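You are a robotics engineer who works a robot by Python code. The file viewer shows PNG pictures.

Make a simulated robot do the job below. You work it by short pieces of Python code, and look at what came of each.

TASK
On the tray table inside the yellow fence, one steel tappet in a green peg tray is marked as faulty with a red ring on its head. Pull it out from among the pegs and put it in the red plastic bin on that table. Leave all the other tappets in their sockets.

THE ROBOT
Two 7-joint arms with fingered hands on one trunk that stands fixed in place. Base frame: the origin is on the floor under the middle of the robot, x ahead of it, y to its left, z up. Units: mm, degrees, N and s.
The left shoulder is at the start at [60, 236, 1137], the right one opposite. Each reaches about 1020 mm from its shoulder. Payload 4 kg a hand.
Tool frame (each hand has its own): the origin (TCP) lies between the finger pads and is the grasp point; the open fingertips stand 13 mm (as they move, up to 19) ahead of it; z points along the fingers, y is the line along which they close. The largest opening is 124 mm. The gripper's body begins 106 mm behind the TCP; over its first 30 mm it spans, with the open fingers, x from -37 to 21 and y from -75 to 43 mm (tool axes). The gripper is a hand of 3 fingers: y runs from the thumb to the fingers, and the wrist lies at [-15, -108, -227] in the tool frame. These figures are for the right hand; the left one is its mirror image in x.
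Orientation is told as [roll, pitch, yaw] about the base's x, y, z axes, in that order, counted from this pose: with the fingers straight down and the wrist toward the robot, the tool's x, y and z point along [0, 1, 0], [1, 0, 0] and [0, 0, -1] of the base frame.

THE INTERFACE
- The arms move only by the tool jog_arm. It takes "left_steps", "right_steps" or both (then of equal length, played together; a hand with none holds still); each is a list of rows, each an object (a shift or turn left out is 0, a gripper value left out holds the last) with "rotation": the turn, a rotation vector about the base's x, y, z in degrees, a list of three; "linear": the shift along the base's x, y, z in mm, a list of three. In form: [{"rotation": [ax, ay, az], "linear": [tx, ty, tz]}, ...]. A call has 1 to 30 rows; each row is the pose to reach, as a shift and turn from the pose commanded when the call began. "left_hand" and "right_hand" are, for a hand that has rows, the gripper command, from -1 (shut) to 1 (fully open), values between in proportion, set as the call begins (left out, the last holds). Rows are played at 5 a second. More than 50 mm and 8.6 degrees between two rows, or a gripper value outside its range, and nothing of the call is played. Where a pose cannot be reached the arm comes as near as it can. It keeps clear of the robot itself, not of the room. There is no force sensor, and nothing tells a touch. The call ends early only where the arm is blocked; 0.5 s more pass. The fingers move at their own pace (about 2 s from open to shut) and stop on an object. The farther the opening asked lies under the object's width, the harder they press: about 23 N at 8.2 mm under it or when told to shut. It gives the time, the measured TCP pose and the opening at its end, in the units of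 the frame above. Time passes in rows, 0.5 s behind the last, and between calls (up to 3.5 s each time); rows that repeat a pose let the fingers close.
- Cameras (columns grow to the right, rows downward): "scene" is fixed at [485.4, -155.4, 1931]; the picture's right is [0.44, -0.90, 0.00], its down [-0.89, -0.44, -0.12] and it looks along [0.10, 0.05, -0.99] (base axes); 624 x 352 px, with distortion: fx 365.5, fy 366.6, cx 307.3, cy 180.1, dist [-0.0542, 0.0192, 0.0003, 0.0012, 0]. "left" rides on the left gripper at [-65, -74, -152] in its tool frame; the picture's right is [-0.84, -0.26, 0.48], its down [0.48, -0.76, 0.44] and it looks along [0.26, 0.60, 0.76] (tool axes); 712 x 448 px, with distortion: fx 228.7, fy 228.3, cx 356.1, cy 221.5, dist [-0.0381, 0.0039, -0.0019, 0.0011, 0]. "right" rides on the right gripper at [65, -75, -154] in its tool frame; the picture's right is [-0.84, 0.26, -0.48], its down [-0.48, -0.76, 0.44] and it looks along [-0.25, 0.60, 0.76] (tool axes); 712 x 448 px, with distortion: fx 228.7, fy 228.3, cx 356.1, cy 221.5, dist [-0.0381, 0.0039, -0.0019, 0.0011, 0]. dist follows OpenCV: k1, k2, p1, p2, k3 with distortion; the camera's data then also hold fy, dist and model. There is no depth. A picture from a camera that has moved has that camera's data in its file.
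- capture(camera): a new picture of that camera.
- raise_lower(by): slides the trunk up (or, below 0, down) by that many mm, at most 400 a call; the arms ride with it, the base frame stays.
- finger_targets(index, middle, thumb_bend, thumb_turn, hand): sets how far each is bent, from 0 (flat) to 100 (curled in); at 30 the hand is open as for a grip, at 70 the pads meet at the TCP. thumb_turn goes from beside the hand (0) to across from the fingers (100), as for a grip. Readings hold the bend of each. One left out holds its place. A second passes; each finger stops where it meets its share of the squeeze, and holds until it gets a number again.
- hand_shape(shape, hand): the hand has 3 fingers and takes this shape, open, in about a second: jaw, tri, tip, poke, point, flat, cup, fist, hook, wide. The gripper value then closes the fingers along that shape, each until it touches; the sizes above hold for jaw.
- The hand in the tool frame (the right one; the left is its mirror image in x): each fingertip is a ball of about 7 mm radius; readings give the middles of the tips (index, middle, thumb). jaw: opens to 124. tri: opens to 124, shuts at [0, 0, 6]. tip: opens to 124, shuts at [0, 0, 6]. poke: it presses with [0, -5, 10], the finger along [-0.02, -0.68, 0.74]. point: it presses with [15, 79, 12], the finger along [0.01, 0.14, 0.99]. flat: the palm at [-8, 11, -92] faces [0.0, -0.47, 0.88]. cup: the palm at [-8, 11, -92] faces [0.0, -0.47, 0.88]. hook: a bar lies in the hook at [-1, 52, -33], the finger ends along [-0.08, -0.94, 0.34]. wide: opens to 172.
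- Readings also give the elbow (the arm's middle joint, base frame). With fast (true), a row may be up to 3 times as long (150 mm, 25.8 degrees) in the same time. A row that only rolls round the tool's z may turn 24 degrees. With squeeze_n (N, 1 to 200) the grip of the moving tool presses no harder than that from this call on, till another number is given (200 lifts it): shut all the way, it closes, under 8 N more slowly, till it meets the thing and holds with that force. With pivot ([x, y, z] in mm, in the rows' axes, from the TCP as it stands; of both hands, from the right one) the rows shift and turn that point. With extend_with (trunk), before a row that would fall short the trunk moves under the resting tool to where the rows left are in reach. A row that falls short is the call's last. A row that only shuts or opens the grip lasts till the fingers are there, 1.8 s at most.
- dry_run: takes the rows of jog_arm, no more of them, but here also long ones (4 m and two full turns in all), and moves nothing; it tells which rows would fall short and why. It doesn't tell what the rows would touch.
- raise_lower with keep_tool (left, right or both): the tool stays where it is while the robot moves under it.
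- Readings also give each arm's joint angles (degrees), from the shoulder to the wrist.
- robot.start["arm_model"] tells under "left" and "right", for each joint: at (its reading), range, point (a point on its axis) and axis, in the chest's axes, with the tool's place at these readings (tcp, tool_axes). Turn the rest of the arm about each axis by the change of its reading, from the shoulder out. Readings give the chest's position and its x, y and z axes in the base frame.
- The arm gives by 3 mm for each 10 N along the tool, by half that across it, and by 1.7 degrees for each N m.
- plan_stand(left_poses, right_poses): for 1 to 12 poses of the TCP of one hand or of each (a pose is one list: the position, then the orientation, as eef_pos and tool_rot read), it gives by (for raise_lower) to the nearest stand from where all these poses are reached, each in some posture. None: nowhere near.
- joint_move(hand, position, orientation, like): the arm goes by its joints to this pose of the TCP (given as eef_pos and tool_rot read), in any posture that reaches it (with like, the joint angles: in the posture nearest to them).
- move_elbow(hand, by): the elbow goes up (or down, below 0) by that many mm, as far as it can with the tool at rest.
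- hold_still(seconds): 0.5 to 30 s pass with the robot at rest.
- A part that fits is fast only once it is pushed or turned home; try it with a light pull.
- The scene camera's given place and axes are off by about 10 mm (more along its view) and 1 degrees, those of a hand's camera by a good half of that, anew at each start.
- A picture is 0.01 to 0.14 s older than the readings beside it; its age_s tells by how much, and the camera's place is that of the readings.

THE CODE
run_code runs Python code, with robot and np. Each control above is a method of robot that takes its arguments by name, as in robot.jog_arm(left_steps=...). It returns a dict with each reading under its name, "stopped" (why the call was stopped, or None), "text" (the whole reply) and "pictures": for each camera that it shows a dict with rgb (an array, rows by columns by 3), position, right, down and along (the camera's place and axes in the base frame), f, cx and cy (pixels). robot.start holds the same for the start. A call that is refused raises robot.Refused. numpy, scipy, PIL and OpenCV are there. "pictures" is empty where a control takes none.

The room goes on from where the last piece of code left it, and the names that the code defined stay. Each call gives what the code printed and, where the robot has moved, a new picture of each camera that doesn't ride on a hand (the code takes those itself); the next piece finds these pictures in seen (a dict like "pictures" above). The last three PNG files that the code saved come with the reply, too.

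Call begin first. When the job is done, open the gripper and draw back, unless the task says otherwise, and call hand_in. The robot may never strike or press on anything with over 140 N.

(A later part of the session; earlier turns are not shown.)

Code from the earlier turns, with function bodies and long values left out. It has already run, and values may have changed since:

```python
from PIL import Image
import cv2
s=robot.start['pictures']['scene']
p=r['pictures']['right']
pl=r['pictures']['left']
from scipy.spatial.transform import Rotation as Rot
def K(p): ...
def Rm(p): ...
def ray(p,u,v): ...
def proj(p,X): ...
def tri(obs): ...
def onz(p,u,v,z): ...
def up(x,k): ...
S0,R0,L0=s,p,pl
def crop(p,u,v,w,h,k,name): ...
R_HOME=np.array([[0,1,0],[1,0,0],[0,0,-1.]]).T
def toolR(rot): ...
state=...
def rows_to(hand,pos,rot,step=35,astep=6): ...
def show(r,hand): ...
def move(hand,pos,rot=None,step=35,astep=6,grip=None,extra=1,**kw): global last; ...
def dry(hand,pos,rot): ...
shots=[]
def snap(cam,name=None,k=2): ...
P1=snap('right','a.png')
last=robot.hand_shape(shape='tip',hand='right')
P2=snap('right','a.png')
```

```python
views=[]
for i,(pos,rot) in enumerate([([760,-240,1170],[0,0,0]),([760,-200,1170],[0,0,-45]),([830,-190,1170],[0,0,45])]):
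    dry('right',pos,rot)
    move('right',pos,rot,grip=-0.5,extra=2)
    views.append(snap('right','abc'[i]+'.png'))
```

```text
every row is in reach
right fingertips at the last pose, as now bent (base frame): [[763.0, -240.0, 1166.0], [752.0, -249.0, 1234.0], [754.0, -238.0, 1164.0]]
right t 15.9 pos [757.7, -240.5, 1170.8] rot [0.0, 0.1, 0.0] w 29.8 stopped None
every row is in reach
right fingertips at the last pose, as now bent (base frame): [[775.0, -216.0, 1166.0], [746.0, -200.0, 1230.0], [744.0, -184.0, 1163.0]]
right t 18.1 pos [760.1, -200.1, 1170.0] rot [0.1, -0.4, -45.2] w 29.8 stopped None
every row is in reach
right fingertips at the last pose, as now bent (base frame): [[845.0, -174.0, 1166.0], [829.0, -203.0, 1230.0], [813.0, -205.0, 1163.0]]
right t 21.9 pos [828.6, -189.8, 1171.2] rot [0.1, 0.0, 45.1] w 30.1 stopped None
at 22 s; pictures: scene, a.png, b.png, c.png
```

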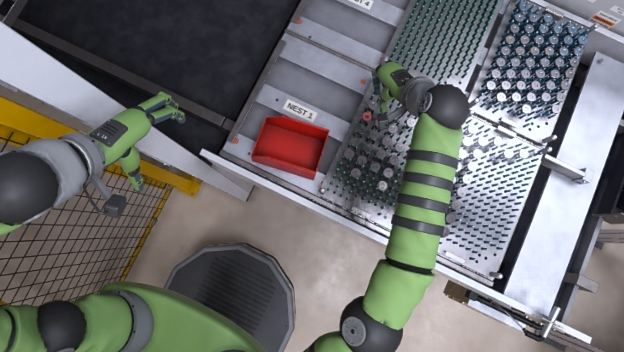

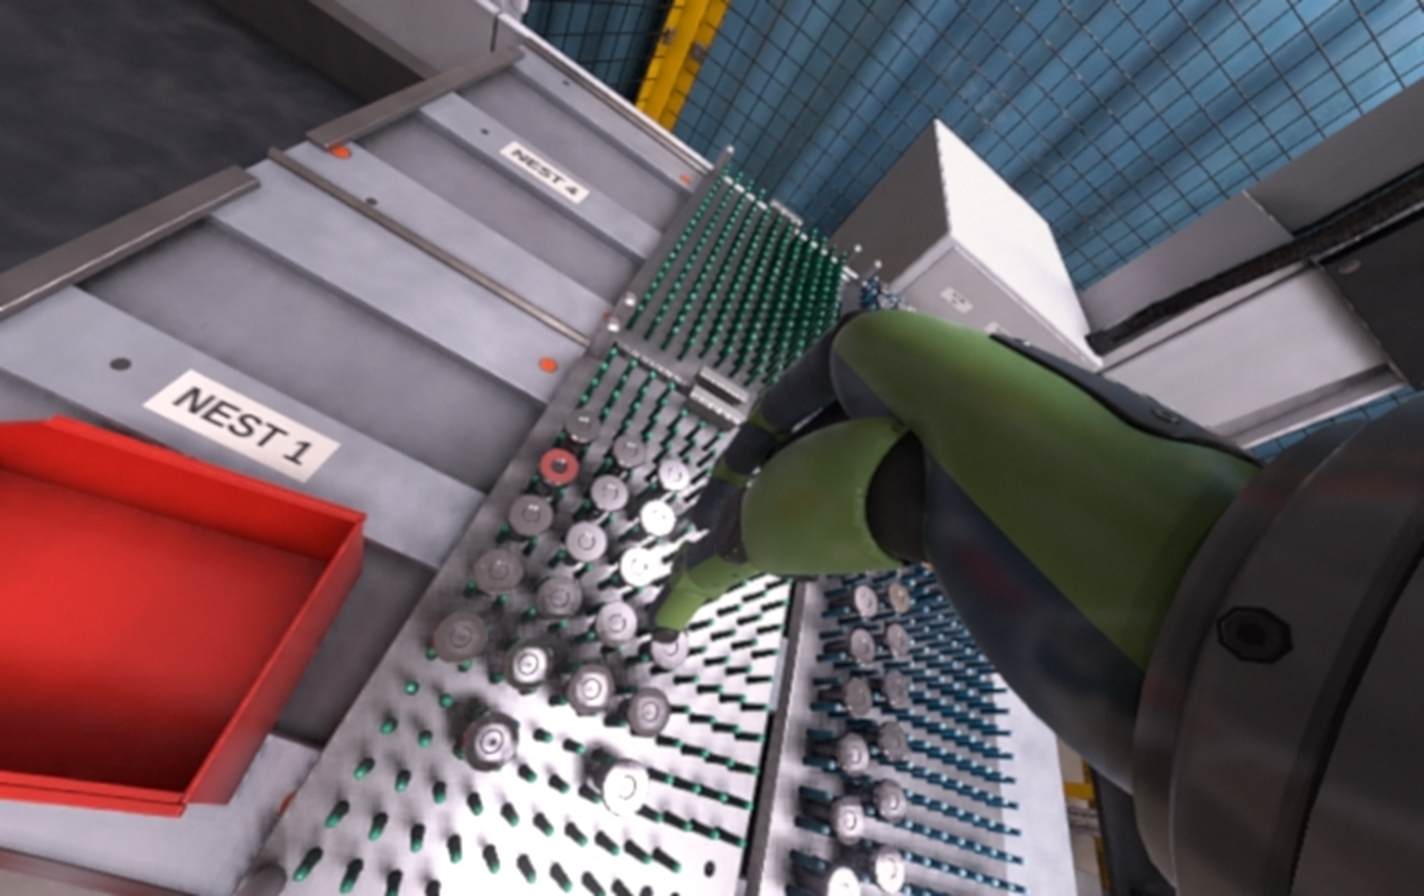

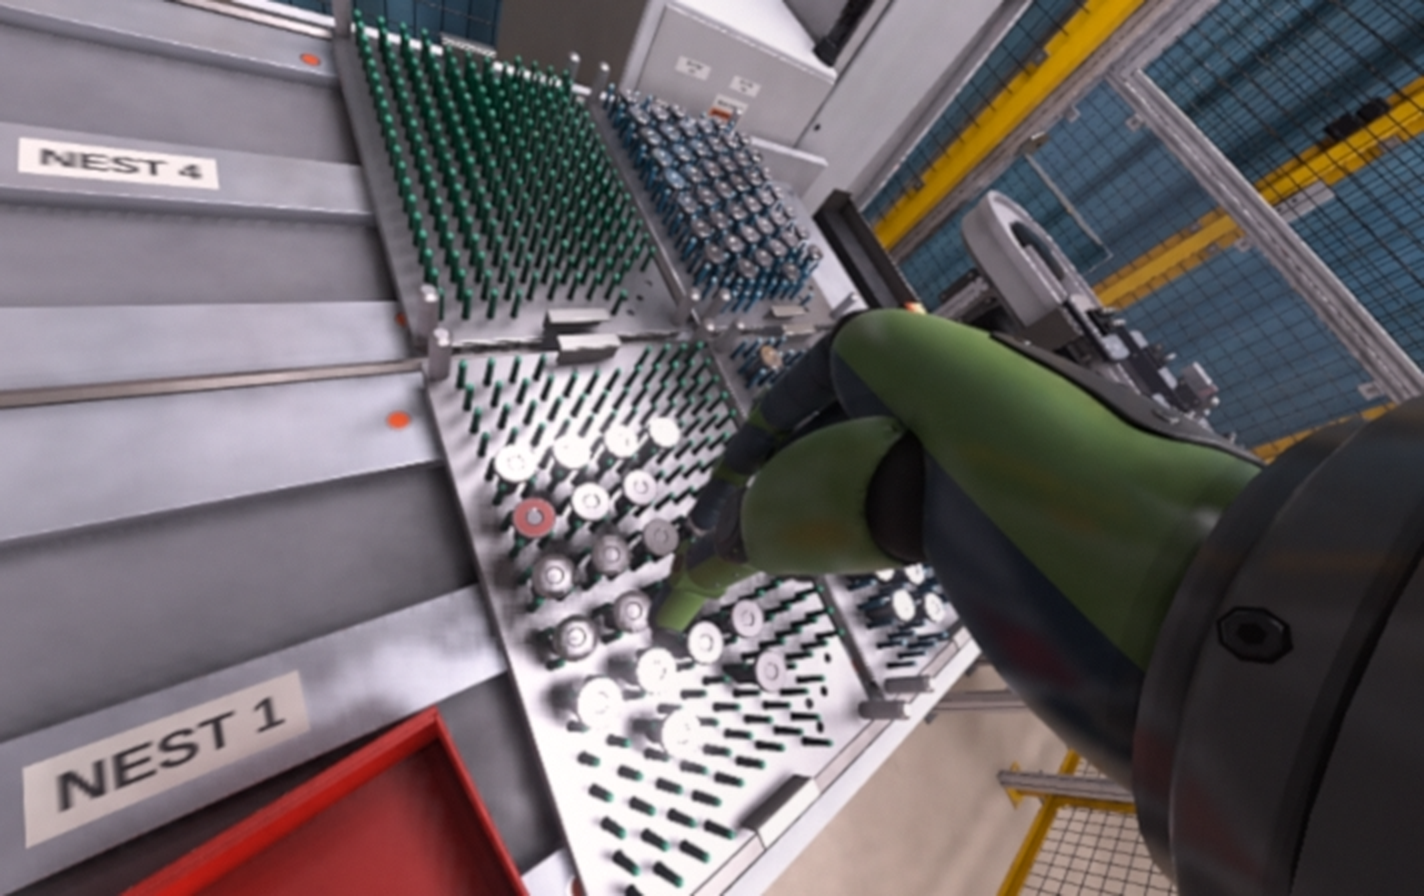

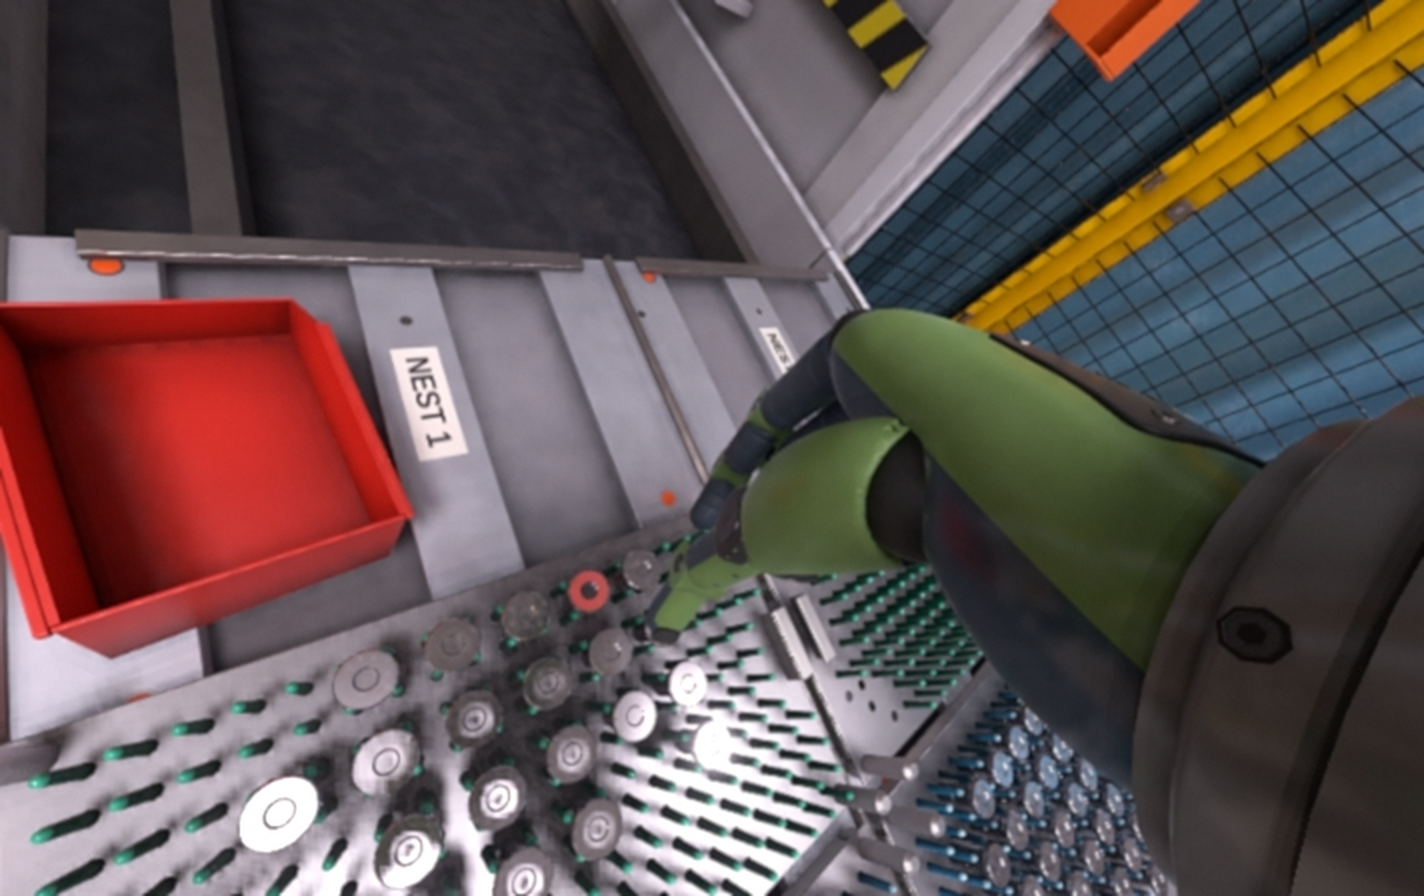

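```python
from scipy.optimize import least_squares
from scipy import ndimage as ndi
V0,V1,V2=views
def refine(p,u,v,kind,rad):
    im=p['rgb'].astype(float); k=4
    x0,y0=int(round(u))-rad,int(round(v))-rad
    pa=im[y0:y0+2*rad+1,x0:x0+2*rad+1]
    pa=cv2.resize(pa,None,fx=k,fy=k,interpolation=cv2.INTER_CUBIC)
    if kind=='red': m=pa[...,0]-0.5*(pa[...,1]+pa[...,2])
    else: m=-pa.mean(2)
    bg=np.median(np.r_[m[0],m[-1],m[:,0],m[:,-1]]); th=bg+0.5*(np.percentile(m,98)-bg)
    b=ndi.binary_fill_holes(m>th); lab,n=ndi.label(b)
    c=lab[int((v-y0+.5)*k),int((u-x0+.5)*k)]
    if c==0: c=1+np.argmax(ndi.sum(b,lab,range(1,n+1)))
    yy,xx=np.nonzero(lab==c)
    return x0+up(xx.mean(),k),y0+up(yy.mean(),k)
VW={'R0':R0,'P1':P1,'V0':V0,'V1':V1,'V2':V2}
raw={'ring':('red',14,{'R0':(546,324),'P1':(577,463),'V0':(559,467),'V1':(534,517),'V2':(589,591)}),
'dot2':('red',8,{'R0':(542,284),'P1':(564,378),'V0':(548,365),'V1':(398,420),'V2':(668,498)}),
'dot4':('red',6,{'R0':(641,174),'P1':(682,207),'V0':(686,179),'V1':(310,59)}),
'hole1':('dark',8,{'R0':(322,262),'P1':(233,382),'V0':(120,364),'V2':(405,320)}),
'hole3':('dark',4,{'R0':(501,142),'P1':(506,173),'V0':(485,131),'V2':(759,311)}),
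'dot3':(None,0,{'R0':(417,155),'P1':(388,198),'V0':(341,152),'V2':(650,277)}),
'hole2':(None,0,{'R0':(436,186),'P1':(415,240),'V0':(371,202),'V2':(641,314)}),
'T30':(None,0,{'R0':(497,387),'P1':(506,592),'V0':(460,636),'V1':(600,703),'V2':(366,679)}),
'T41':(None,0,{'R0':(511,430),'P1':(531,669),'V0':(492,742),'V1':(681,731),'V2':(279,814)}),
'T10':(None,0,{'P1':(555,500),'V0':(530,514),'V1':(553,576),'V2':(525,615)}),
'Tp10':(None,0,{'P1':(595,430),'V0':(582,426),'V1':(515,463),'V2':(642,570)}),
'T01':(None,0,{'P1':(617,484),'V0':(608,493),'V1':(590,501),'V2':(611,651)}),
'Tp11':(None,0,{'P1':(633,451),'V0':(629,450),'V1':(572,451),'V2':(688,683)}),
'T11':(None,0,{'P1':(599,522),'V0':(586,541),'V1':(609,554),'V2':(547,682)}),
'T32':(None,0,{'P1':(603,634),'V0':(590,689),'V1':(704,642),'V2':(498,798)}),
'binFR':(None,0,{'R0':(450,330),'P1':(432,501),'V0':(365,516),'V1':(436,707),'V2':(413,516)}),
'lab1':(None,0,{'P1':(283,387),'V0':(190,370),'V1':(23,768),'V2':(437,346)}),
'lab2':(None,0,{'P1':(401,445),'V0':(340,444),'V1':(298,672),'V2':(468,453)}),
'lab3':(None,0,{'P1':(375,478),'V0':(304,481),'V1':(310,737),'V2':(420,461)}),
}
obs={}
for n,(kind,rad,d) in raw.items():
    obs[n]={}
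    for vn,(u,v) in d.items():
        u,v=up(u,2),up(v,2)
        if kind: u,v=refine(VW[vn],u,v,kind,rad)
        obs[n][vn]=(u,v)
    print(n,tri([(VW[k],*uv) for k,uv in obs[n].items()]))
```

```text
ring (array([ 821.5, -173.3, 1046.9]), [2.0, 0.8, 0.3, 2.3, 5.0])
dot2 (array([ 931.5, -122.8,  987.5]), [1.7, 0.6, 0.6, 1.7, 4.1])
dot4 (array([1318.7, -125. ,  991.5]), [1.9, 0.6, 1.1, 1.2])
hole1 (array([774.3,  65.1, 997.6]), [0.6, 1.3, 1.2, 3.0])
hole3 (array([1162.7,   71.7,  984.3]), [0.2, 0.3, 1.6, 1.5])
dot3 (array([1016.6,  117.3,  990.7]), [0.8, 1.0, 1.1, 1.7])
hole2 (array([986.4,  69.3, 988.7]), [0.7, 1.6, 1.2, 2.3])
T30 (array([ 710.8, -173.1, 1047.4]), [1.2, 1.1, 0.6, 2.5, 4.8])
T41 (array([ 674. , -209.8, 1047.7]), [1.5, 1.3, 0.8, 3.5, 5.1])
T10 (array([ 785.9, -173.3, 1040.5]), [2.3, 1.1, 1.4, 4.7])
Tp10 (array([ 863. , -174.6, 1035.7]), [2.1, 1.3, 1.2, 4.1])
T01 (array([ 824.2, -211.7, 1038.3]), [2.2, 1.1, 1.2, 4.3])
Tp11 (array([ 860.9, -221.5, 1040.1]), [11.2, 10.6, 9.5, 31.1])
T11 (array([ 786.5, -211.3, 1038.5]), [2.3, 1.1, 1.8, 5.0])
T32 (array([ 720.2, -249.7, 1035.9]), [7.3, 9.3, 8.6, 24.7])
binFR (array([ 745.7, -101.2, 1045.5]), [2.1, 0.6, 0.5, 2.1, 4.7])
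lab1 (array([794. ,  49.9, 981.9]), [0.6, 1.2, 1.3, 2.8])
lab2 (array([792.6, -45.6, 984.6]), [1.7, 1.4, 0.9, 4.0])
lab3 (array([760.3, -46.1, 986.8]), [0.5, 2.5, 1.9, 3.1])
at 22 s; pictures: none, as the robot has not moved
```

```python
del obs['Tp11']['V2']; obs['T32']['V2']=(up(407,2),up(850,2))
def corr(p,x):
    # mount error in the camera's own axes
    R=Rm(p); U,_,Vt=np.linalg.svd(R); R=U@Vt
    q=dict(p); q['position']=np.array(p['position'])+R.T@x[:3]
    R2=Rot.from_rotvec(np.radians(x[3:6])).as_matrix()@R
    q['right'],q['down'],q['along']=R2; return q
def BA(obs,VW,verbose=True):
    names=list(obs); vs=list(VW)
    X0=np.array([tri([(VW[k],*uv) for k,uv in obs[n].items()])[0] for n in names])
    def res(z):
        x=z[:6]; dv=z[6:6+6*len(vs)].reshape(-1,6); X=z[6+6*len(vs):].reshape(-1,3); out=[x[:3]/5,x[3:]/0.6,(dv/np.array([.4,.4,.4,.07,.07,.07])).ravel()]
        C={k:corr(VW[k],x+dv[i]) for i,k in enumerate(vs)}
        for i,n in enumerate(names):
            for k,uv in obs[n].items(): out.append((proj(C[k],X[i])[0]-uv)/0.4)
        return np.concatenate(out)
    z0=np.r_[np.zeros(6+6*len(vs)),X0.ravel()]
    sol=least_squares(res,z0,loss='soft_l1',f_scale=2)
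    cov=np.linalg.inv(sol.jac.T@sol.jac); sd=np.sqrt(np.diag(cov))
    x=sol.x[:6]; X=sol.x[6+6*len(vs):].reshape(-1,3); sX=sd[6+6*len(vs):].reshape(-1,3)
    print('mount',x.round(2),'sd',sd[:6].round(2),'rms',np.sqrt(np.mean(sol.fun**2)))
    if verbose:
        print(sol.x[6:6+6*len(vs)].reshape(-1,6).round(2))
        for i,n in enumerate(names): print(n,X[i].round(1),sX[i].round(1))
    return x,dict(zip(names,X))
mx,PT=BA(obs,VW)
```

```text
mount [ 4.61 -1.66  4.35 -0.05  0.   -0.07] sd [2.77 2.54 4.27 0.15 0.11 0.18] rms 0.8316291487121618
[[ 0.01 -0.11  0.01 -0.05 -0.01 -0.01]
 [ 0.19  0.24 -0.11  0.08 -0.05 -0.02]
 [-0.45  0.21  0.03  0.01  0.04  0.  ]
 [ 0.16 -0.29 -0.13  0.   -0.02 -0.03]
 [ 0.06 -0.06  0.23 -0.03  0.04  0.07]]
ring [ 822.5 -176.8 1054.4] [0.8 0.6 5.9]
dot2 [ 927.3 -128.1 1000.3] [1.6 0.8 6.2]
dot4 [1305.  -131.3 1002.2] [7.4 1.8 7.3]
hole1 [ 778.9   59.8 1001.3] [1.1 1.5 6.1]
hole3 [1138.3   53.5 1006.9] [8.2 4.4 8.5]
dot3 [1011.1  105.1 1002.3] [3.9 3.4 7.1]
hole2 [ 981.2   58.1 1001.2] [3.7 3.  7.1]
T30 [ 715.  -176.3 1053.1] [0.6 0.6 5.8]
T41 [ 678.6 -212.6 1052.1] [0.7 0.7 5.7]
T10 [ 786.6 -176.1 1053.6] [0.7 0.6 5.9]
Tp10 [ 859.1 -177.3 1051.2] [1.1 0.7 6. ]
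T01 [ 822.9 -212.7 1052.1] [0.9 0.7 6. ]
Tp11 [ 857.9 -212.9 1053.8] [1.3 0.9 6.1]
T11 [ 787.2 -212.5 1051.4] [0.8 0.7 6. ]
T32 [ 714.3 -248.  1052.1] [0.7 0.8 5.9]
binFR [ 748.9 -106.5 1052.5] [0.6 0.6 5.8]
lab1 [794.4  36.5 998.4] [1.  1.6 6.3]
lab2 [ 793.   -54.2 1000.6] [0.8 0.9 6.2]
lab3 [ 763.2  -53.8 1000.3] [0.8 0.9 6.2]
at 22 s; pictures: none, as the robot has not moved
```

```python
for i,(pos,rot) in enumerate([([800,-130,1160],[-32,0,0]),([830,-200,1160],[0,25,-20]),([780,-190,1160],[20,-20,0])]):
    dry('right',pos,rot)
    move('right',pos,rot,extra=3)
    views.append(snap('right','abc'[i]+'.png'))
    print(last['right_elbow'],last['right_joint angles'])
```

```text
every row is in reach
right fingertips at the last pose, as now bent (base frame): [[822.0, -133.0, 1157.0], [790.0, -107.0, 1216.0], [777.0, -134.0, 1154.0]]
right t 25.3 pos [797.2, -129.7, 1160.5] rot [-32.1, -0.2, 0.0] w 30.1 stopped None
[355.1, -188.6, 1403.2] [-24.8, 48.7, -1.9, 62.0, -65.6, 62.5, 34.8]
right hand would fall short: row 6, 7, 8 (row 6: the arm is stretched; short by 8.0 mm and 5.0 degrees; no clear posture reaches the last pose from here; it does with the tool turned by [11.0, -27.0, -9.0] degrees about the base axes; with extend_with the robot looks for a place from which the rows are in reach)
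right fingertips at the last pose, as now bent (base frame): [[847.0, -207.0, 1147.0], [842.0, -214.0, 1218.0], [807.0, -191.0, 1163.0]]
right t 27.2 pos [819.1, -175.8, 1160.1] rot [-10.8, 14.6, -14.3] w 30.1 stopped None
t: 27.2
left_eef_pos: [505.8, 128.0, 1337.8]
left_tool_rot: [0.0, 0.1, 0.0]
left_gripper_width: 123.4
left_shape: jaw
left_bend: [30.0, 30.0, 30.0, 98.0]
left_fingertips: [[-7.8, 69.0, 4.8], [8.9, 69.3, 4.3], [0.0, -69.2, 2.8]]
left_joint angles: [-32.1, -0.4, 3.0, 100.3, -39.9, 62.6, 41.7]
left_elbow: [91.7, 353.8, 1517.7]
right_eef_pos: [819.1, -175.8, 1160.1]
right_tool_rot: [-10.8, 14.6, -14.3]
right_gripper_width: 30.1
right_shape: tip
right_bend: [60.0, 93.0, 61.0, 100.0]
right_fingertips: [[-0.1, 23.2, 5.3], [-9.3, -9.1, -59.1], [1.5, -22.2, 7.7]]
right_joint angles: [-13.7, 69.6, 10.5, 7.8, -47.4, 89.3, 17.0]
right_elbow: [432.8, -177.9, 1265.3]
right hand out of reach, approached as far as the arm can: row 6 (row 6: the arm is stretched; short by 9.0 mm and 5.0 degrees)
right joints allow a turn about the tool's z of: [0.0, -20.0]
trunk travel left (down, up): [-500.0, 90.0]
chest position: [3.6, -0.8, 1135.8]
chest axes: [[1.0, -0.0001, -0.0023], [0.0001, 1.0, -0.0003], [0.0023, 0.0003, 1.0]]
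Traceback (most recent call last):
  File "code8", line 4, in <module>
    move('right',pos,rot,extra=3)
    ~~~~^^^^^^^^^^^^^^^^^^^^^^^^^
  File "code3", line 26, in move
    raise RuntimeError('move short')
RuntimeError: move short
at 27 s; pictures: scene, a.png
```

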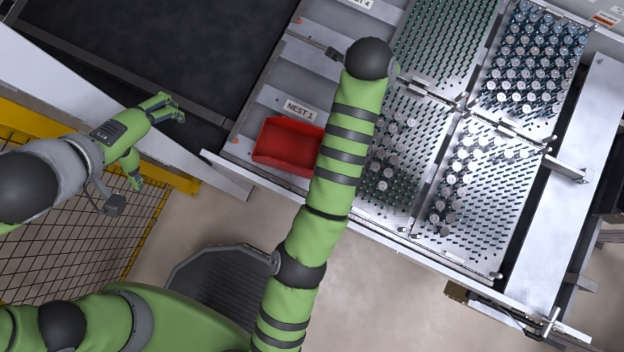

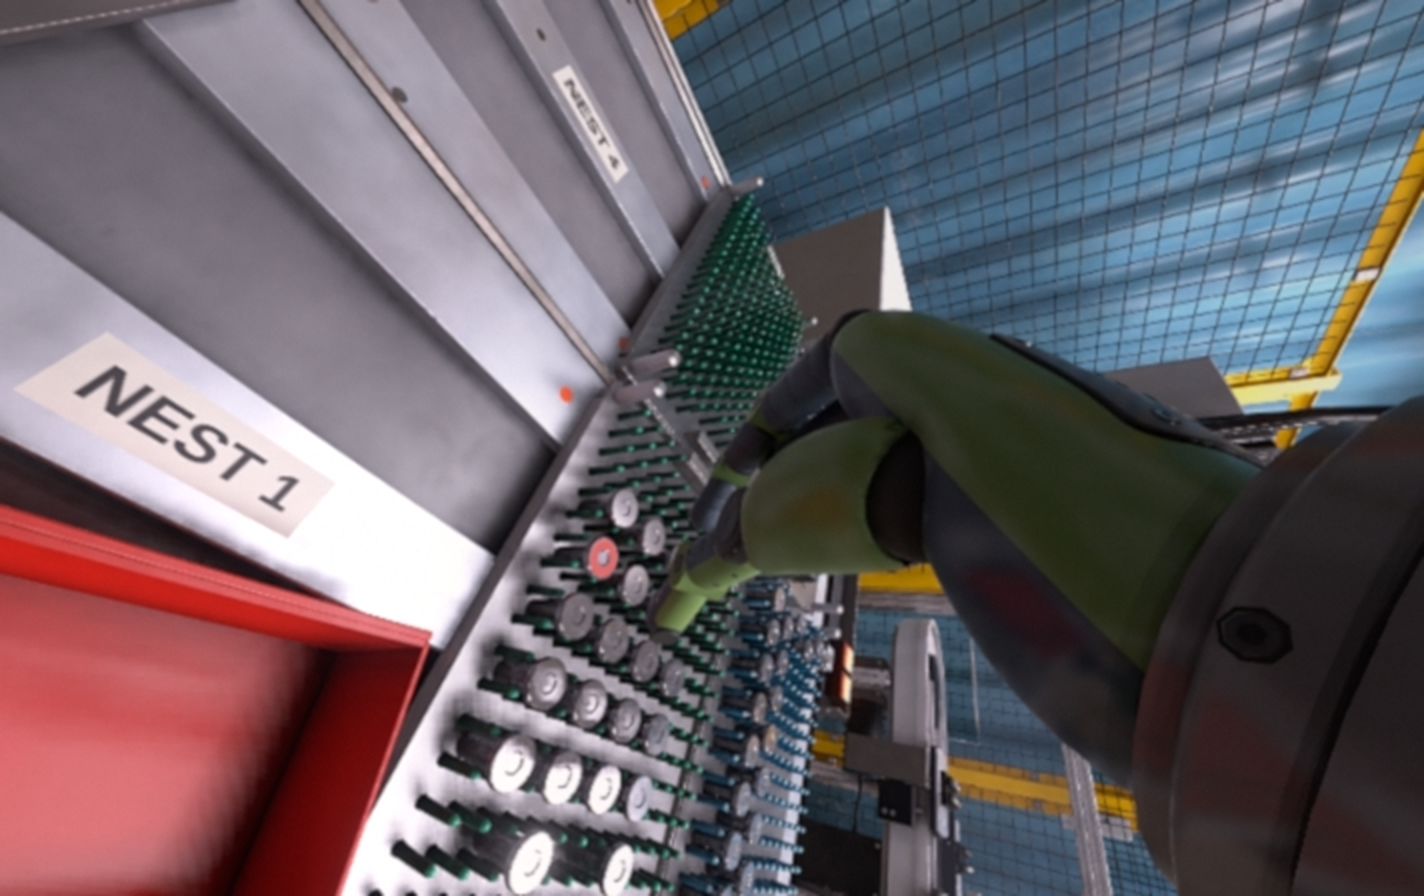

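```python
def go(hand,pos,rot=None,**kw):
    if rot is None: rot=state[hand][1]
    t=robot.dry_run(**{hand+'_steps':rows_to(hand,pos,rot)})['text']
    if 'every row is in reach' not in t: raise RuntimeError(t)
    return move(hand,pos,rot,**kw)
last=robot.hold_still(seconds=0.5); show(last,'right')
views.append(snap('right','a.png'))
go('right',[800,-180,1170],[0,0,0])
go('right',[790,-190,1160],[22,-22,0],extra=3)
views.append(snap('right','b.png'))
print(last['right_elbow'],last['right_joint angles'])
crop(views[3],290,290,120,120,9,'c.png')
```

```text
right t 27.7 pos [819.0, -175.8, 1160.4] rot [-10.8, 14.6, -14.3] w 30.1 stopped None
right t 30.1 pos [797.8, -179.8, 1172.1] rot [0.0, 0.4, 0.2] w 30.2 stopped None
right t 32.0 pos [787.8, -189.2, 1160.4] rot [21.9, -22.2, -0.1] w 30.2 stopped None
[270.6, -385.3, 1443.9] [13.2, 27.3, 19.3, 95.1, -38.6, 1.7, 29.3]
at 32 s; pictures: scene, a.png, b.png, c.png
```

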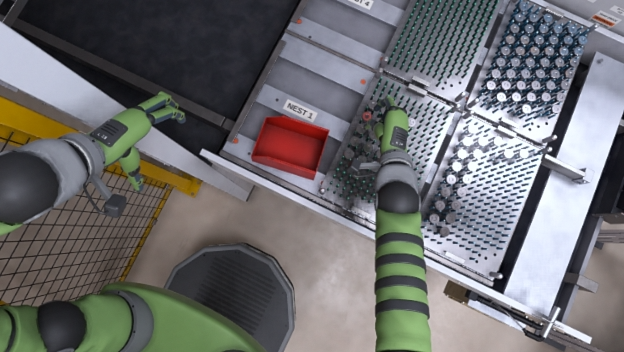

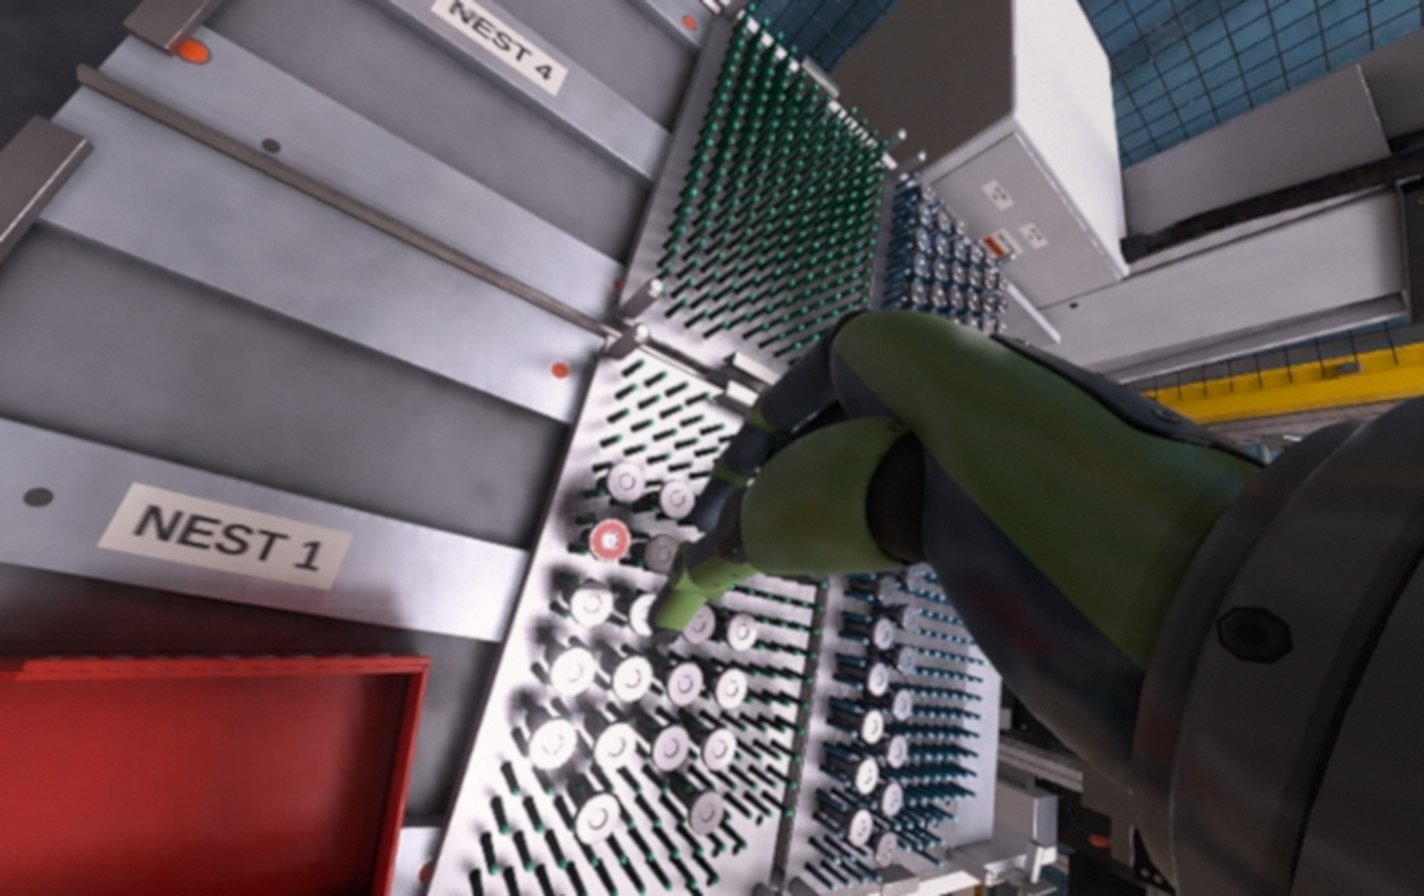

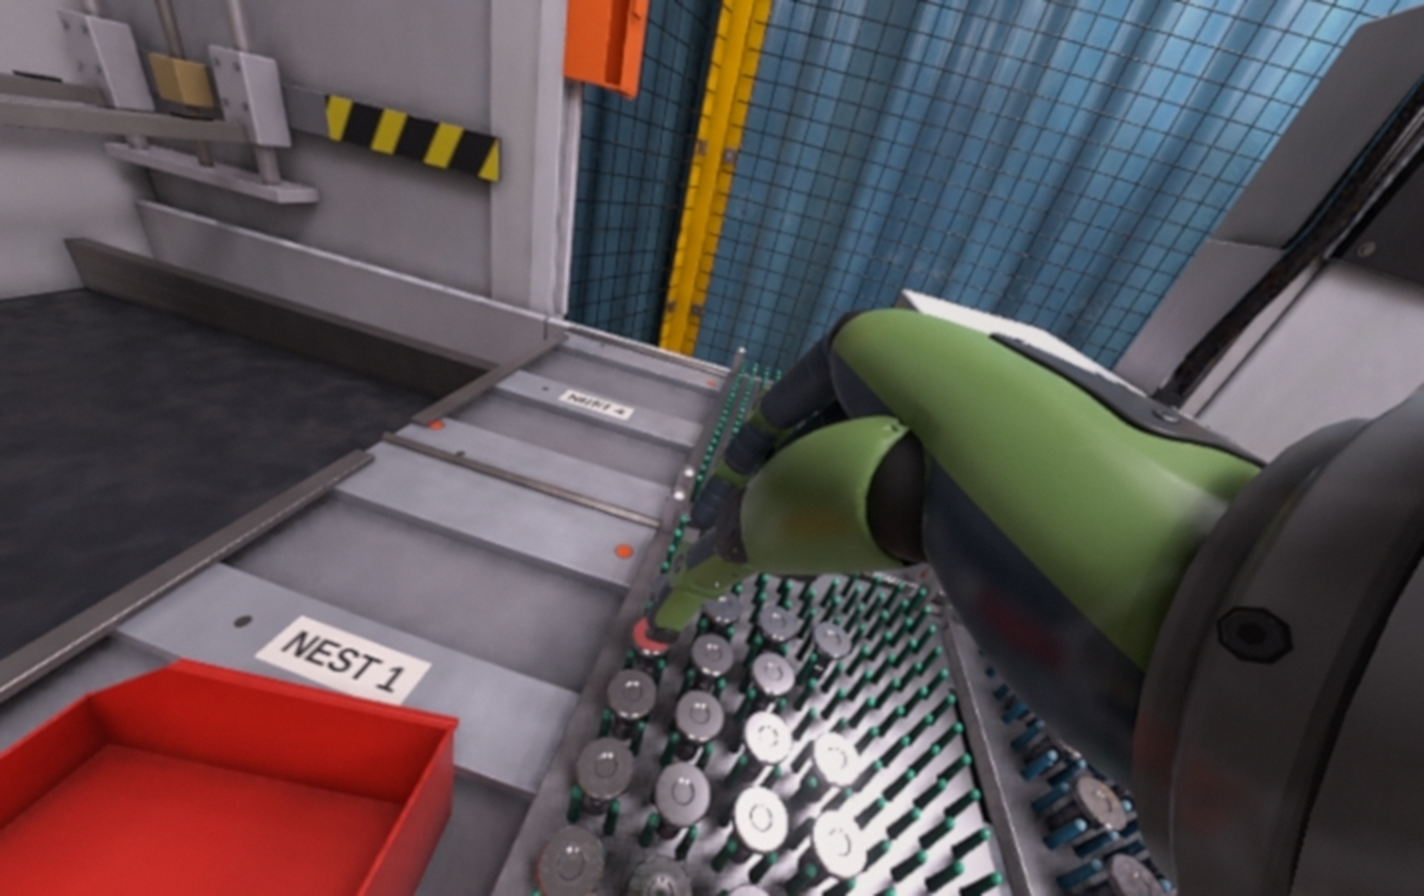

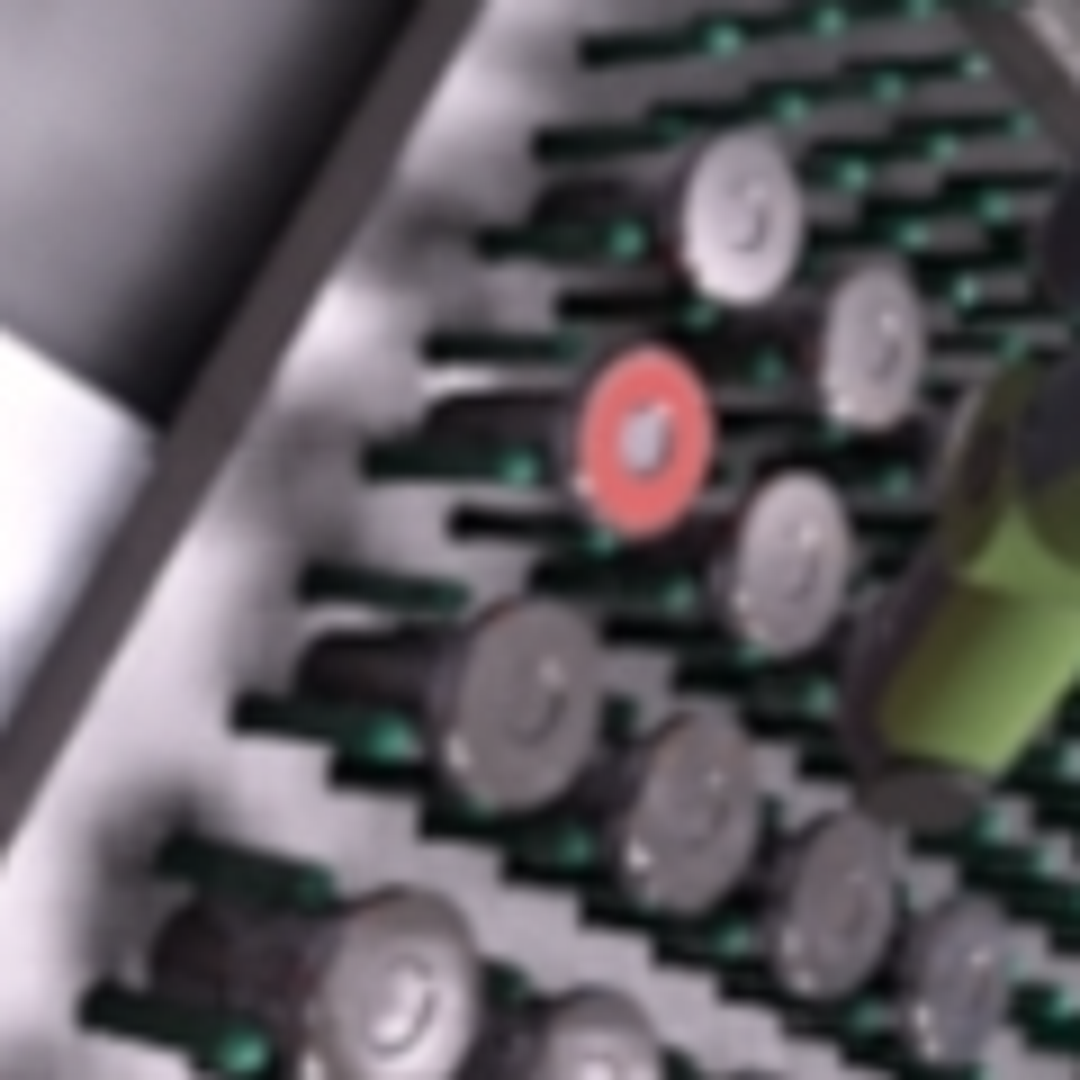

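```python
VW.update({'V3':views[3],'V4':views[4],'V5':views[5]})
add={'ring':{'V3':(603,557),'V4':(610,540)},
'dot2':{'V3':(566,394),'V4':(560,370),'V5':(624,551)},
'dot4':{'V4':(689,22)},
'hole1':{'V4':(38,497),'V5':(243,621)},
'hole3':{'V3':(541,35)},
'hole2':{'V3':(400,94),'V4':(271,146)},
'T30':{'V3':(514,762),'V4':(554,743),'V5':(571,862)},
'T41':{'V3':(531,863),'V4':(598,817)},
'T10':{'V3':(576,616),'V4':(592,604),'V5':(631,691)},
'Tp10':{'V3':(624,508),'V4':(627,481)},
'T01':{'V3':(635,585),'V5':(712,653)},
'Tp11':{'V3':(654,536),'V4':(678,499)},
'T11':{'V3':(614,639),'V5':(699,714)},
'T32':{'V3':(603,788),'V4':(671,748)},
'binFR':{'V3':(431,632),'V4':(430,658),'V5':(458,718)},
'lab1':{'V3':(107,332),'V4':(133,483),'V5':(299,616)},
'lab2':{'V3':(334,485),'V4':(351,532),'V5':(431,661)},
'lab3':{'V3':(290,538),'V4':(331,590),'V5':(398,706)}}
for n,d in add.items():
    kind,rad,_=raw[n]
    for vn,(u,v) in d.items():
        u,v=up(u,2),up(v,2)
        if kind and vn+n not in('V4hole1',): u,v=refine(VW[vn],u,v,kind,rad+2)
        obs[n][vn]=(u,v)
mx,PT=BA(obs,VW)
for n in obs:
    print(n,{k:(proj(corr(VW[k],mx),PT[n])[0]-uv).round(1).tolist() for k,uv in obs[n].items()})
```

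```text
mount [ 7.06 -3.38  0.12 -0.15 -0.03  0.05] sd [0.69 0.73 0.91 0.1  0.09 0.12] rms 0.9939986652534447
[[ 0.1  -0.1   0.08 -0.03 -0.02  0.  ]
 [ 0.34  0.28 -0.06  0.06 -0.04 -0.  ]
 [-0.27  0.1   0.15  0.01  0.05  0.01]
 [ 0.32 -0.4  -0.09 -0.06 -0.03  0.  ]
 [-0.03 -0.06  0.15 -0.    0.05  0.05]
 [ 0.21 -0.12  0.13  0.01 -0.04 -0.  ]
 [-0.61  0.01 -0.27 -0.02  0.12 -0.05]
 [-0.1   0.25 -0.08  0.03 -0.05 -0.01]]
ring [ 822.5 -177.  1059.3] [0.6 0.5 0.9]
dot2 [ 927.6 -128.1 1004.7] [0.9 0.6 1.2]
dot4 [1309.3 -129.8 1005. ] [5.2 1.2 3.2]
hole1 [ 778.5   60.3 1004.9] [0.7 1.  1.2]
hole3 [1147.9   59.2 1004.8] [2.6 1.3 1.8]
dot3 [1011.4  106.1 1006.5] [3.7 3.2 3.8]
hole2 [ 982.    59.1 1005.2] [1.3 1.1 1.4]
T30 [ 714.9 -177.  1058.8] [0.5 0.5 0.8]
T41 [ 678.6 -213.1 1057.9] [0.6 0.6 0.9]
T10 [ 786.4 -176.6 1058.8] [0.5 0.5 0.9]
Tp10 [ 858.6 -177.6 1057.6] [0.7 0.6 1. ]
T01 [ 822.5 -212.9 1058.1] [0.7 0.6 1. ]
Tp11 [ 858.1 -213.2 1059. ] [0.7 0.7 1.1]
T11 [ 786.9 -212.9 1057.5] [0.6 0.5 1. ]
T32 [ 714.3 -248.5 1058. ] [0.6 0.6 1. ]
binFR [ 748.9 -106.8 1057.8] [0.5 0.5 0.8]
lab1 [ 793.    34.9 1005.6] [0.6 0.8 1.1]
lab2 [ 793.   -53.9 1004.3] [0.6 0.6 1.2]
lab3 [ 763.4  -54.8 1007.1] [0.6 0.6 1. ]
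ring {'R0': [0.1, 0.1], 'P1': [0.2, 0.4], 'V0': [-0.6, 0.3], 'V1': [0.4, -0.6], 'V2': [-0.1, -0.1], 'V3': [0.5, -0.2], 'V4': [-0.9, -0.1]}
dot2 {'R0': [0.1, -0.1], 'P1': [0.3, 0.4], 'V0': [-0.4, 0.2], 'V1': [0.2, -0.3], 'V2': [-0.1, 0.2], 'V3': [0.3, -0.0], 'V4': [-0.9, -0.2], 'V5': [0.3, -0.2]}
dot4 {'R0': [0.0, -0.2], 'P1': [0.2, 0.6], 'V0': [-0.3, 0.3], 'V1': [-0.2, -0.5], 'V4': [-0.1, -0.3]}
hole1 {'R0': [0.2, 0.1], 'P1': [0.3, 0.5], 'V0': [-0.5, 0.4], 'V2': [-0.3, 0.2], 'V4': [-2.6, -0.2], 'V5': [0.6, -0.2]}
hole3 {'R0': [0.0, -0.1], 'P1': [0.2, 0.3], 'V0': [-0.4, 0.2], 'V2': [-0.0, 0.2], 'V3': [0.4, 0.2]}
dot3 {'R0': [0.1, -0.1], 'P1': [0.6, 0.3], 'V0': [-0.4, 0.0], 'V2': [-0.4, 0.2]}
hole2 {'R0': [0.1, -0.6], 'P1': [0.3, 0.8], 'V0': [-0.3, -0.1], 'V2': [0.0, 0.1], 'V3': [0.3, 0.6], 'V4': [-1.6, -1.0]}
T30 {'R0': [0.0, -0.6], 'P1': [0.4, 0.5], 'V0': [-0.1, 0.3], 'V1': [0.4, -1.1], 'V2': [-0.1, 0.1], 'V3': [0.3, -0.1], 'V4': [-1.5, 0.2], 'V5': [-0.1, 0.6]}
T41 {'R0': [0.2, -0.3], 'P1': [0.4, 0.9], 'V0': [-0.5, -0.2], 'V1': [0.8, 0.1], 'V2': [0.2, 0.1], 'V3': [0.2, -0.5], 'V4': [-1.0, 0.2]}
T10 {'P1': [0.4, 0.9], 'V0': [-0.7, 0.4], 'V1': [0.7, -0.6], 'V2': [0.0, -0.1], 'V3': [0.7, -0.3], 'V4': [-1.5, -0.2], 'V5': [0.0, 0.4]}
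Tp10 {'P1': [0.6, 0.4], 'V0': [-0.0, -0.1], 'V1': [0.5, -0.4], 'V2': [-0.2, -0.2], 'V3': [0.2, -0.1], 'V4': [-1.3, 0.0]}
T01 {'P1': [0.3, 0.6], 'V0': [-0.1, 0.0], 'V1': [0.5, -0.4], 'V2': [-0.4, -0.0], 'V3': [0.3, -0.4], 'V5': [0.1, 0.2]}
Tp11 {'P1': [0.5, 0.1], 'V0': [-0.2, 0.3], 'V1': [0.3, -0.5], 'V3': [0.4, 0.4], 'V4': [-1.3, -0.3]}
T11 {'P1': [0.3, 0.7], 'V0': [-0.8, 0.3], 'V1': [1.1, -0.4], 'V2': [0.5, -0.0], 'V3': [0.2, -0.2], 'V5': [-0.1, 0.2]}
T32 {'P1': [0.7, 0.9], 'V0': [-0.6, -0.1], 'V1': [0.7, -0.1], 'V2': [0.3, -0.1], 'V3': [0.6, 0.1], 'V4': [-1.6, -0.3]}
binFR {'R0': [0.8, -0.0], 'P1': [0.6, 0.1], 'V0': [-0.1, -0.1], 'V1': [-0.1, -1.1], 'V2': [-0.6, -0.3], 'V3': [0.6, 0.5], 'V4': [-1.6, -0.1], 'V5': [-0.0, 0.9]}
lab1 {'P1': [1.0, 0.2], 'V0': [-0.5, 0.1], 'V1': [0.9, -0.3], 'V2': [-1.0, 0.4], 'V3': [0.6, -0.3], 'V4': [-2.0, -0.2], 'V5': [1.5, -0.5]}
lab2 {'P1': [0.2, 0.7], 'V0': [-0.7, 0.4], 'V1': [-0.2, -1.2], 'V2': [-0.6, -0.3], 'V3': [1.1, -1.6], 'V4': [-0.8, 0.7], 'V5': [0.2, 1.4]}
lab3 {'P1': [0.8, -1.1], 'V0': [-0.4, 0.3], 'V1': [0.6, -4.8], 'V2': [-0.4, -0.0], 'V3': [0.7, 0.0], 'V4': [-2.0, -0.1], 'V5': [-1.2, 1.1]}
at 32 s; pictures: none, as the robot has not moved
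```

```python
def ortho(p,c,z,half=60,res=8):
    g=np.arange(-half,half,1/res); Y,X=np.meshgrid(c[1]-g,c[0]-g)
    P=np.stack([X,Y,np.full_like(X,z)],-1).reshape(-1,3)
    uv=proj(p,P).reshape(len(g),len(g),2).astype(np.float32)
    return cv2.remap(p['rgb'],uv[...,0],uv[...,1],cv2.INTER_CUBIC)
T=np.array([822.5,-177,1058.5])
ims=[]
for k in ['V0','V1','V2','V3']:
    o=ortho(corr(VW[k],mx),T,T[2],55,5).copy()
    cv2.circle(o,(275,275),60,(0,255,255),1); ims.append(o)
Image.fromarray(np.vstack([np.hstack(ims[:2]),np.hstack(ims[2:])])).save('a.png')
# peg tops / feet in V3 from the crop (origin 230,230, x9)
c3=corr(VW['V3'],mx)
def cc(x,y): return 230+up(x,9),230+up(y,9)
for nm,(x,y) in {'top near-left':(520,470),'foot near-left':(368,462),'foot far-left':(428,347),'foot near-right':(455,522),'top near-right':(602,543)}.items():
    print(nm,[onz(c3,*cc(x,y),z).round(1).tolist() for z in (1010,1015,1020,1035,1040,1045)])
def overlay(p,u,v,w,h,k,pts=(),balls=(),lines=()):
    x0,y0=int(u-w/2),int(v-h/2)
    im=np.array(Image.fromarray(p['rgb']).crop((x0,y0,x0+w,y0+h)).resize((w*k,h*k),Image.BICUBIC))
    f=lambda X:((proj(p,X)-[x0,y0]+.5)*k-.5)
    for X in pts:
        a=f(X)[0]; cv2.drawMarker(im,(int(a[0]),int(a[1])),(255,255,0),cv2.MARKER_CROSS,10,1)
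    for X,r in balls:
        d=np.array(X)-p['position']; d/=np.linalg.norm(d); a=np.cross(d,[0.3,0.5,0.8]); a/=np.linalg.norm(a); b=np.cross(d,a)
        t=np.linspace(0,2*np.pi,40); cv2.polylines(im,[f(np.array(X)+r*(np.outer(np.cos(t),a)+np.outer(np.sin(t),b))).round().astype(np.int32)],True,(0,255,255),1)
    for L in lines: cv2.polylines(im,[f(L).round().astype(np.int32)],False,(255,255,0),1)
    return im
def tips(p): return p['tcp']+(toolR(p['rot'])@p['tips'].T).T
ims=[]
for p in [P2,VW['V2']]:
    q=corr(p,mx); t=tips(p); uv=proj(q,t[[0,2]]).mean(0)
    w=210 if p is P2 else 105
    ims.append(overlay(q,*uv,w//3*2,w,840//w,balls=[(t[0],7),(t[2],7)]))
Image.fromarray(np.hstack(ims)).save('b.png')
```

```text
top near-left [[828.7, -199.6, 1010.0], [826.7, -195.5, 1015.0], [824.6, -191.4, 1020.0], [818.6, -179.1, 1035.0], [816.5, -175.0, 1040.0], [814.5, -170.9, 1045.0]]
foot near-left [[816.2, -173.7, 1010.0], [814.5, -170.1, 1015.0], [812.7, -166.6, 1020.0], [807.3, -155.8, 1035.0], [805.6, -152.2, 1040.0], [803.8, -148.6, 1045.0]]
foot far-left [[835.2, -173.8, 1010.0], [833.0, -170.2, 1015.0], [830.9, -166.6, 1020.0], [824.4, -155.8, 1035.0], [822.3, -152.3, 1040.0], [820.1, -148.7, 1045.0]]
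foot near-right [[816.4, -192.6, 1010.0], [814.6, -188.7, 1015.0], [812.9, -184.7, 1020.0], [807.5, -172.8, 1035.0], [805.7, -168.9, 1040.0], [803.9, -164.9, 1045.0]]
top near-right [[827.2, -221.3, 1010.0], [825.2, -216.7, 1015.0], [823.2, -212.2, 1020.0], [817.2, -198.6, 1035.0], [815.2, -194.1, 1040.0], [813.2, -189.6, 1045.0]]
at 32 s; pictures: a.png, b.png
```

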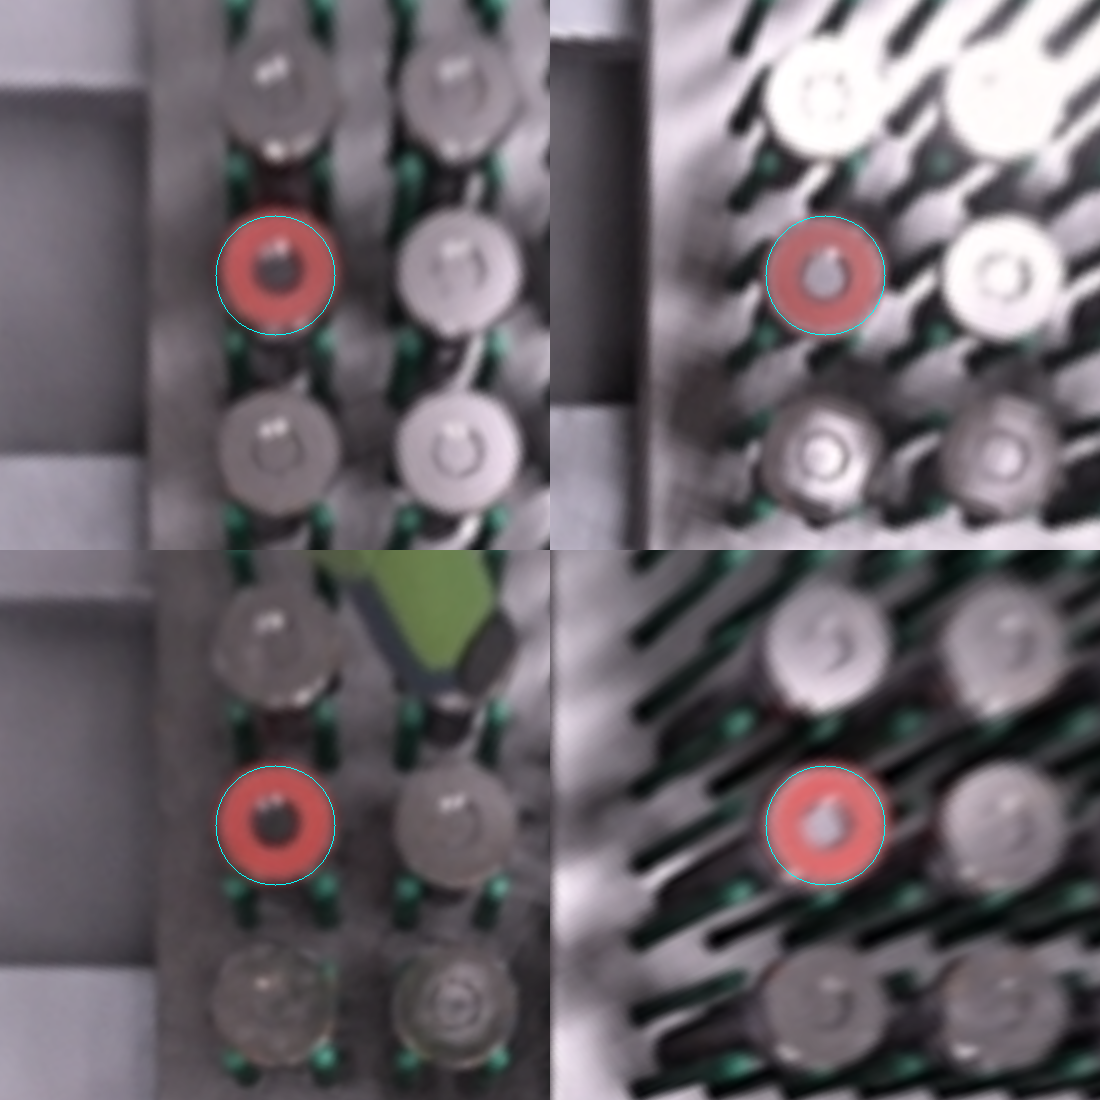

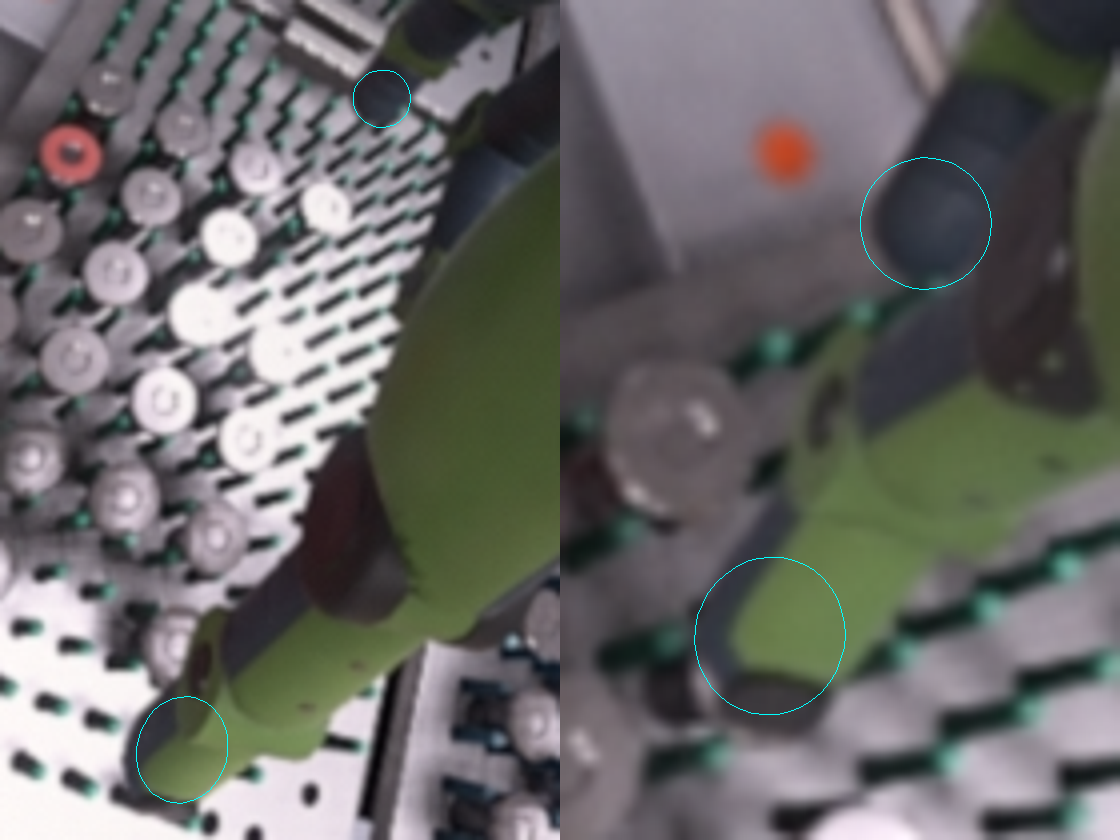

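```python
GR=[0,3.5,-45]
go('right',[815,-180,1150],GR,extra=2)
print(last['right_elbow'],last['right_joint angles'])
H1=snap('right','a.png')
for pos,rot in [([760,40,1200],[0,-25,-50]),([820,-20,1110],[0,-35,-60])]:
    dry('left',pos,rot)
    Rl=toolR(rot); print('cam',pos+Rl@[-65,-74,-152],'wrist',pos+Rl@[15,-108,-227])
```

```text
right t 34.7 pos [814.3, -179.0, 1151.5] rot [-0.1, 3.8, -45.0] w 30.2 stopped None
[365.8, -190.6, 1390.5] [-25.0, 51.0, -21.8, 51.5, -32.7, 66.0, 63.8]
every row is in reach
left fingertips at the last pose, as now bent (base frame): [[794.0, -15.0, 1226.0], [807.0, -4.0, 1226.0], [719.0, 87.0, 1170.0]]
cam [ 625.8060435    98.80408101 1306.48503226] wrist [ 646.90840914  198.11316711 1360.08909539]
every row is in reach
left fingertips at the last pose, as now bent (base frame): [[841.0, -76.0, 1146.0], [856.0, -67.0, 1146.0], [791.0, 28.0, 1070.0]]
cam [ 689.80791395   75.49930778 1192.06645444] wrist [ 723.65524514  176.87401046 1234.00125893]
at 35 s; pictures: scene, a.png
```

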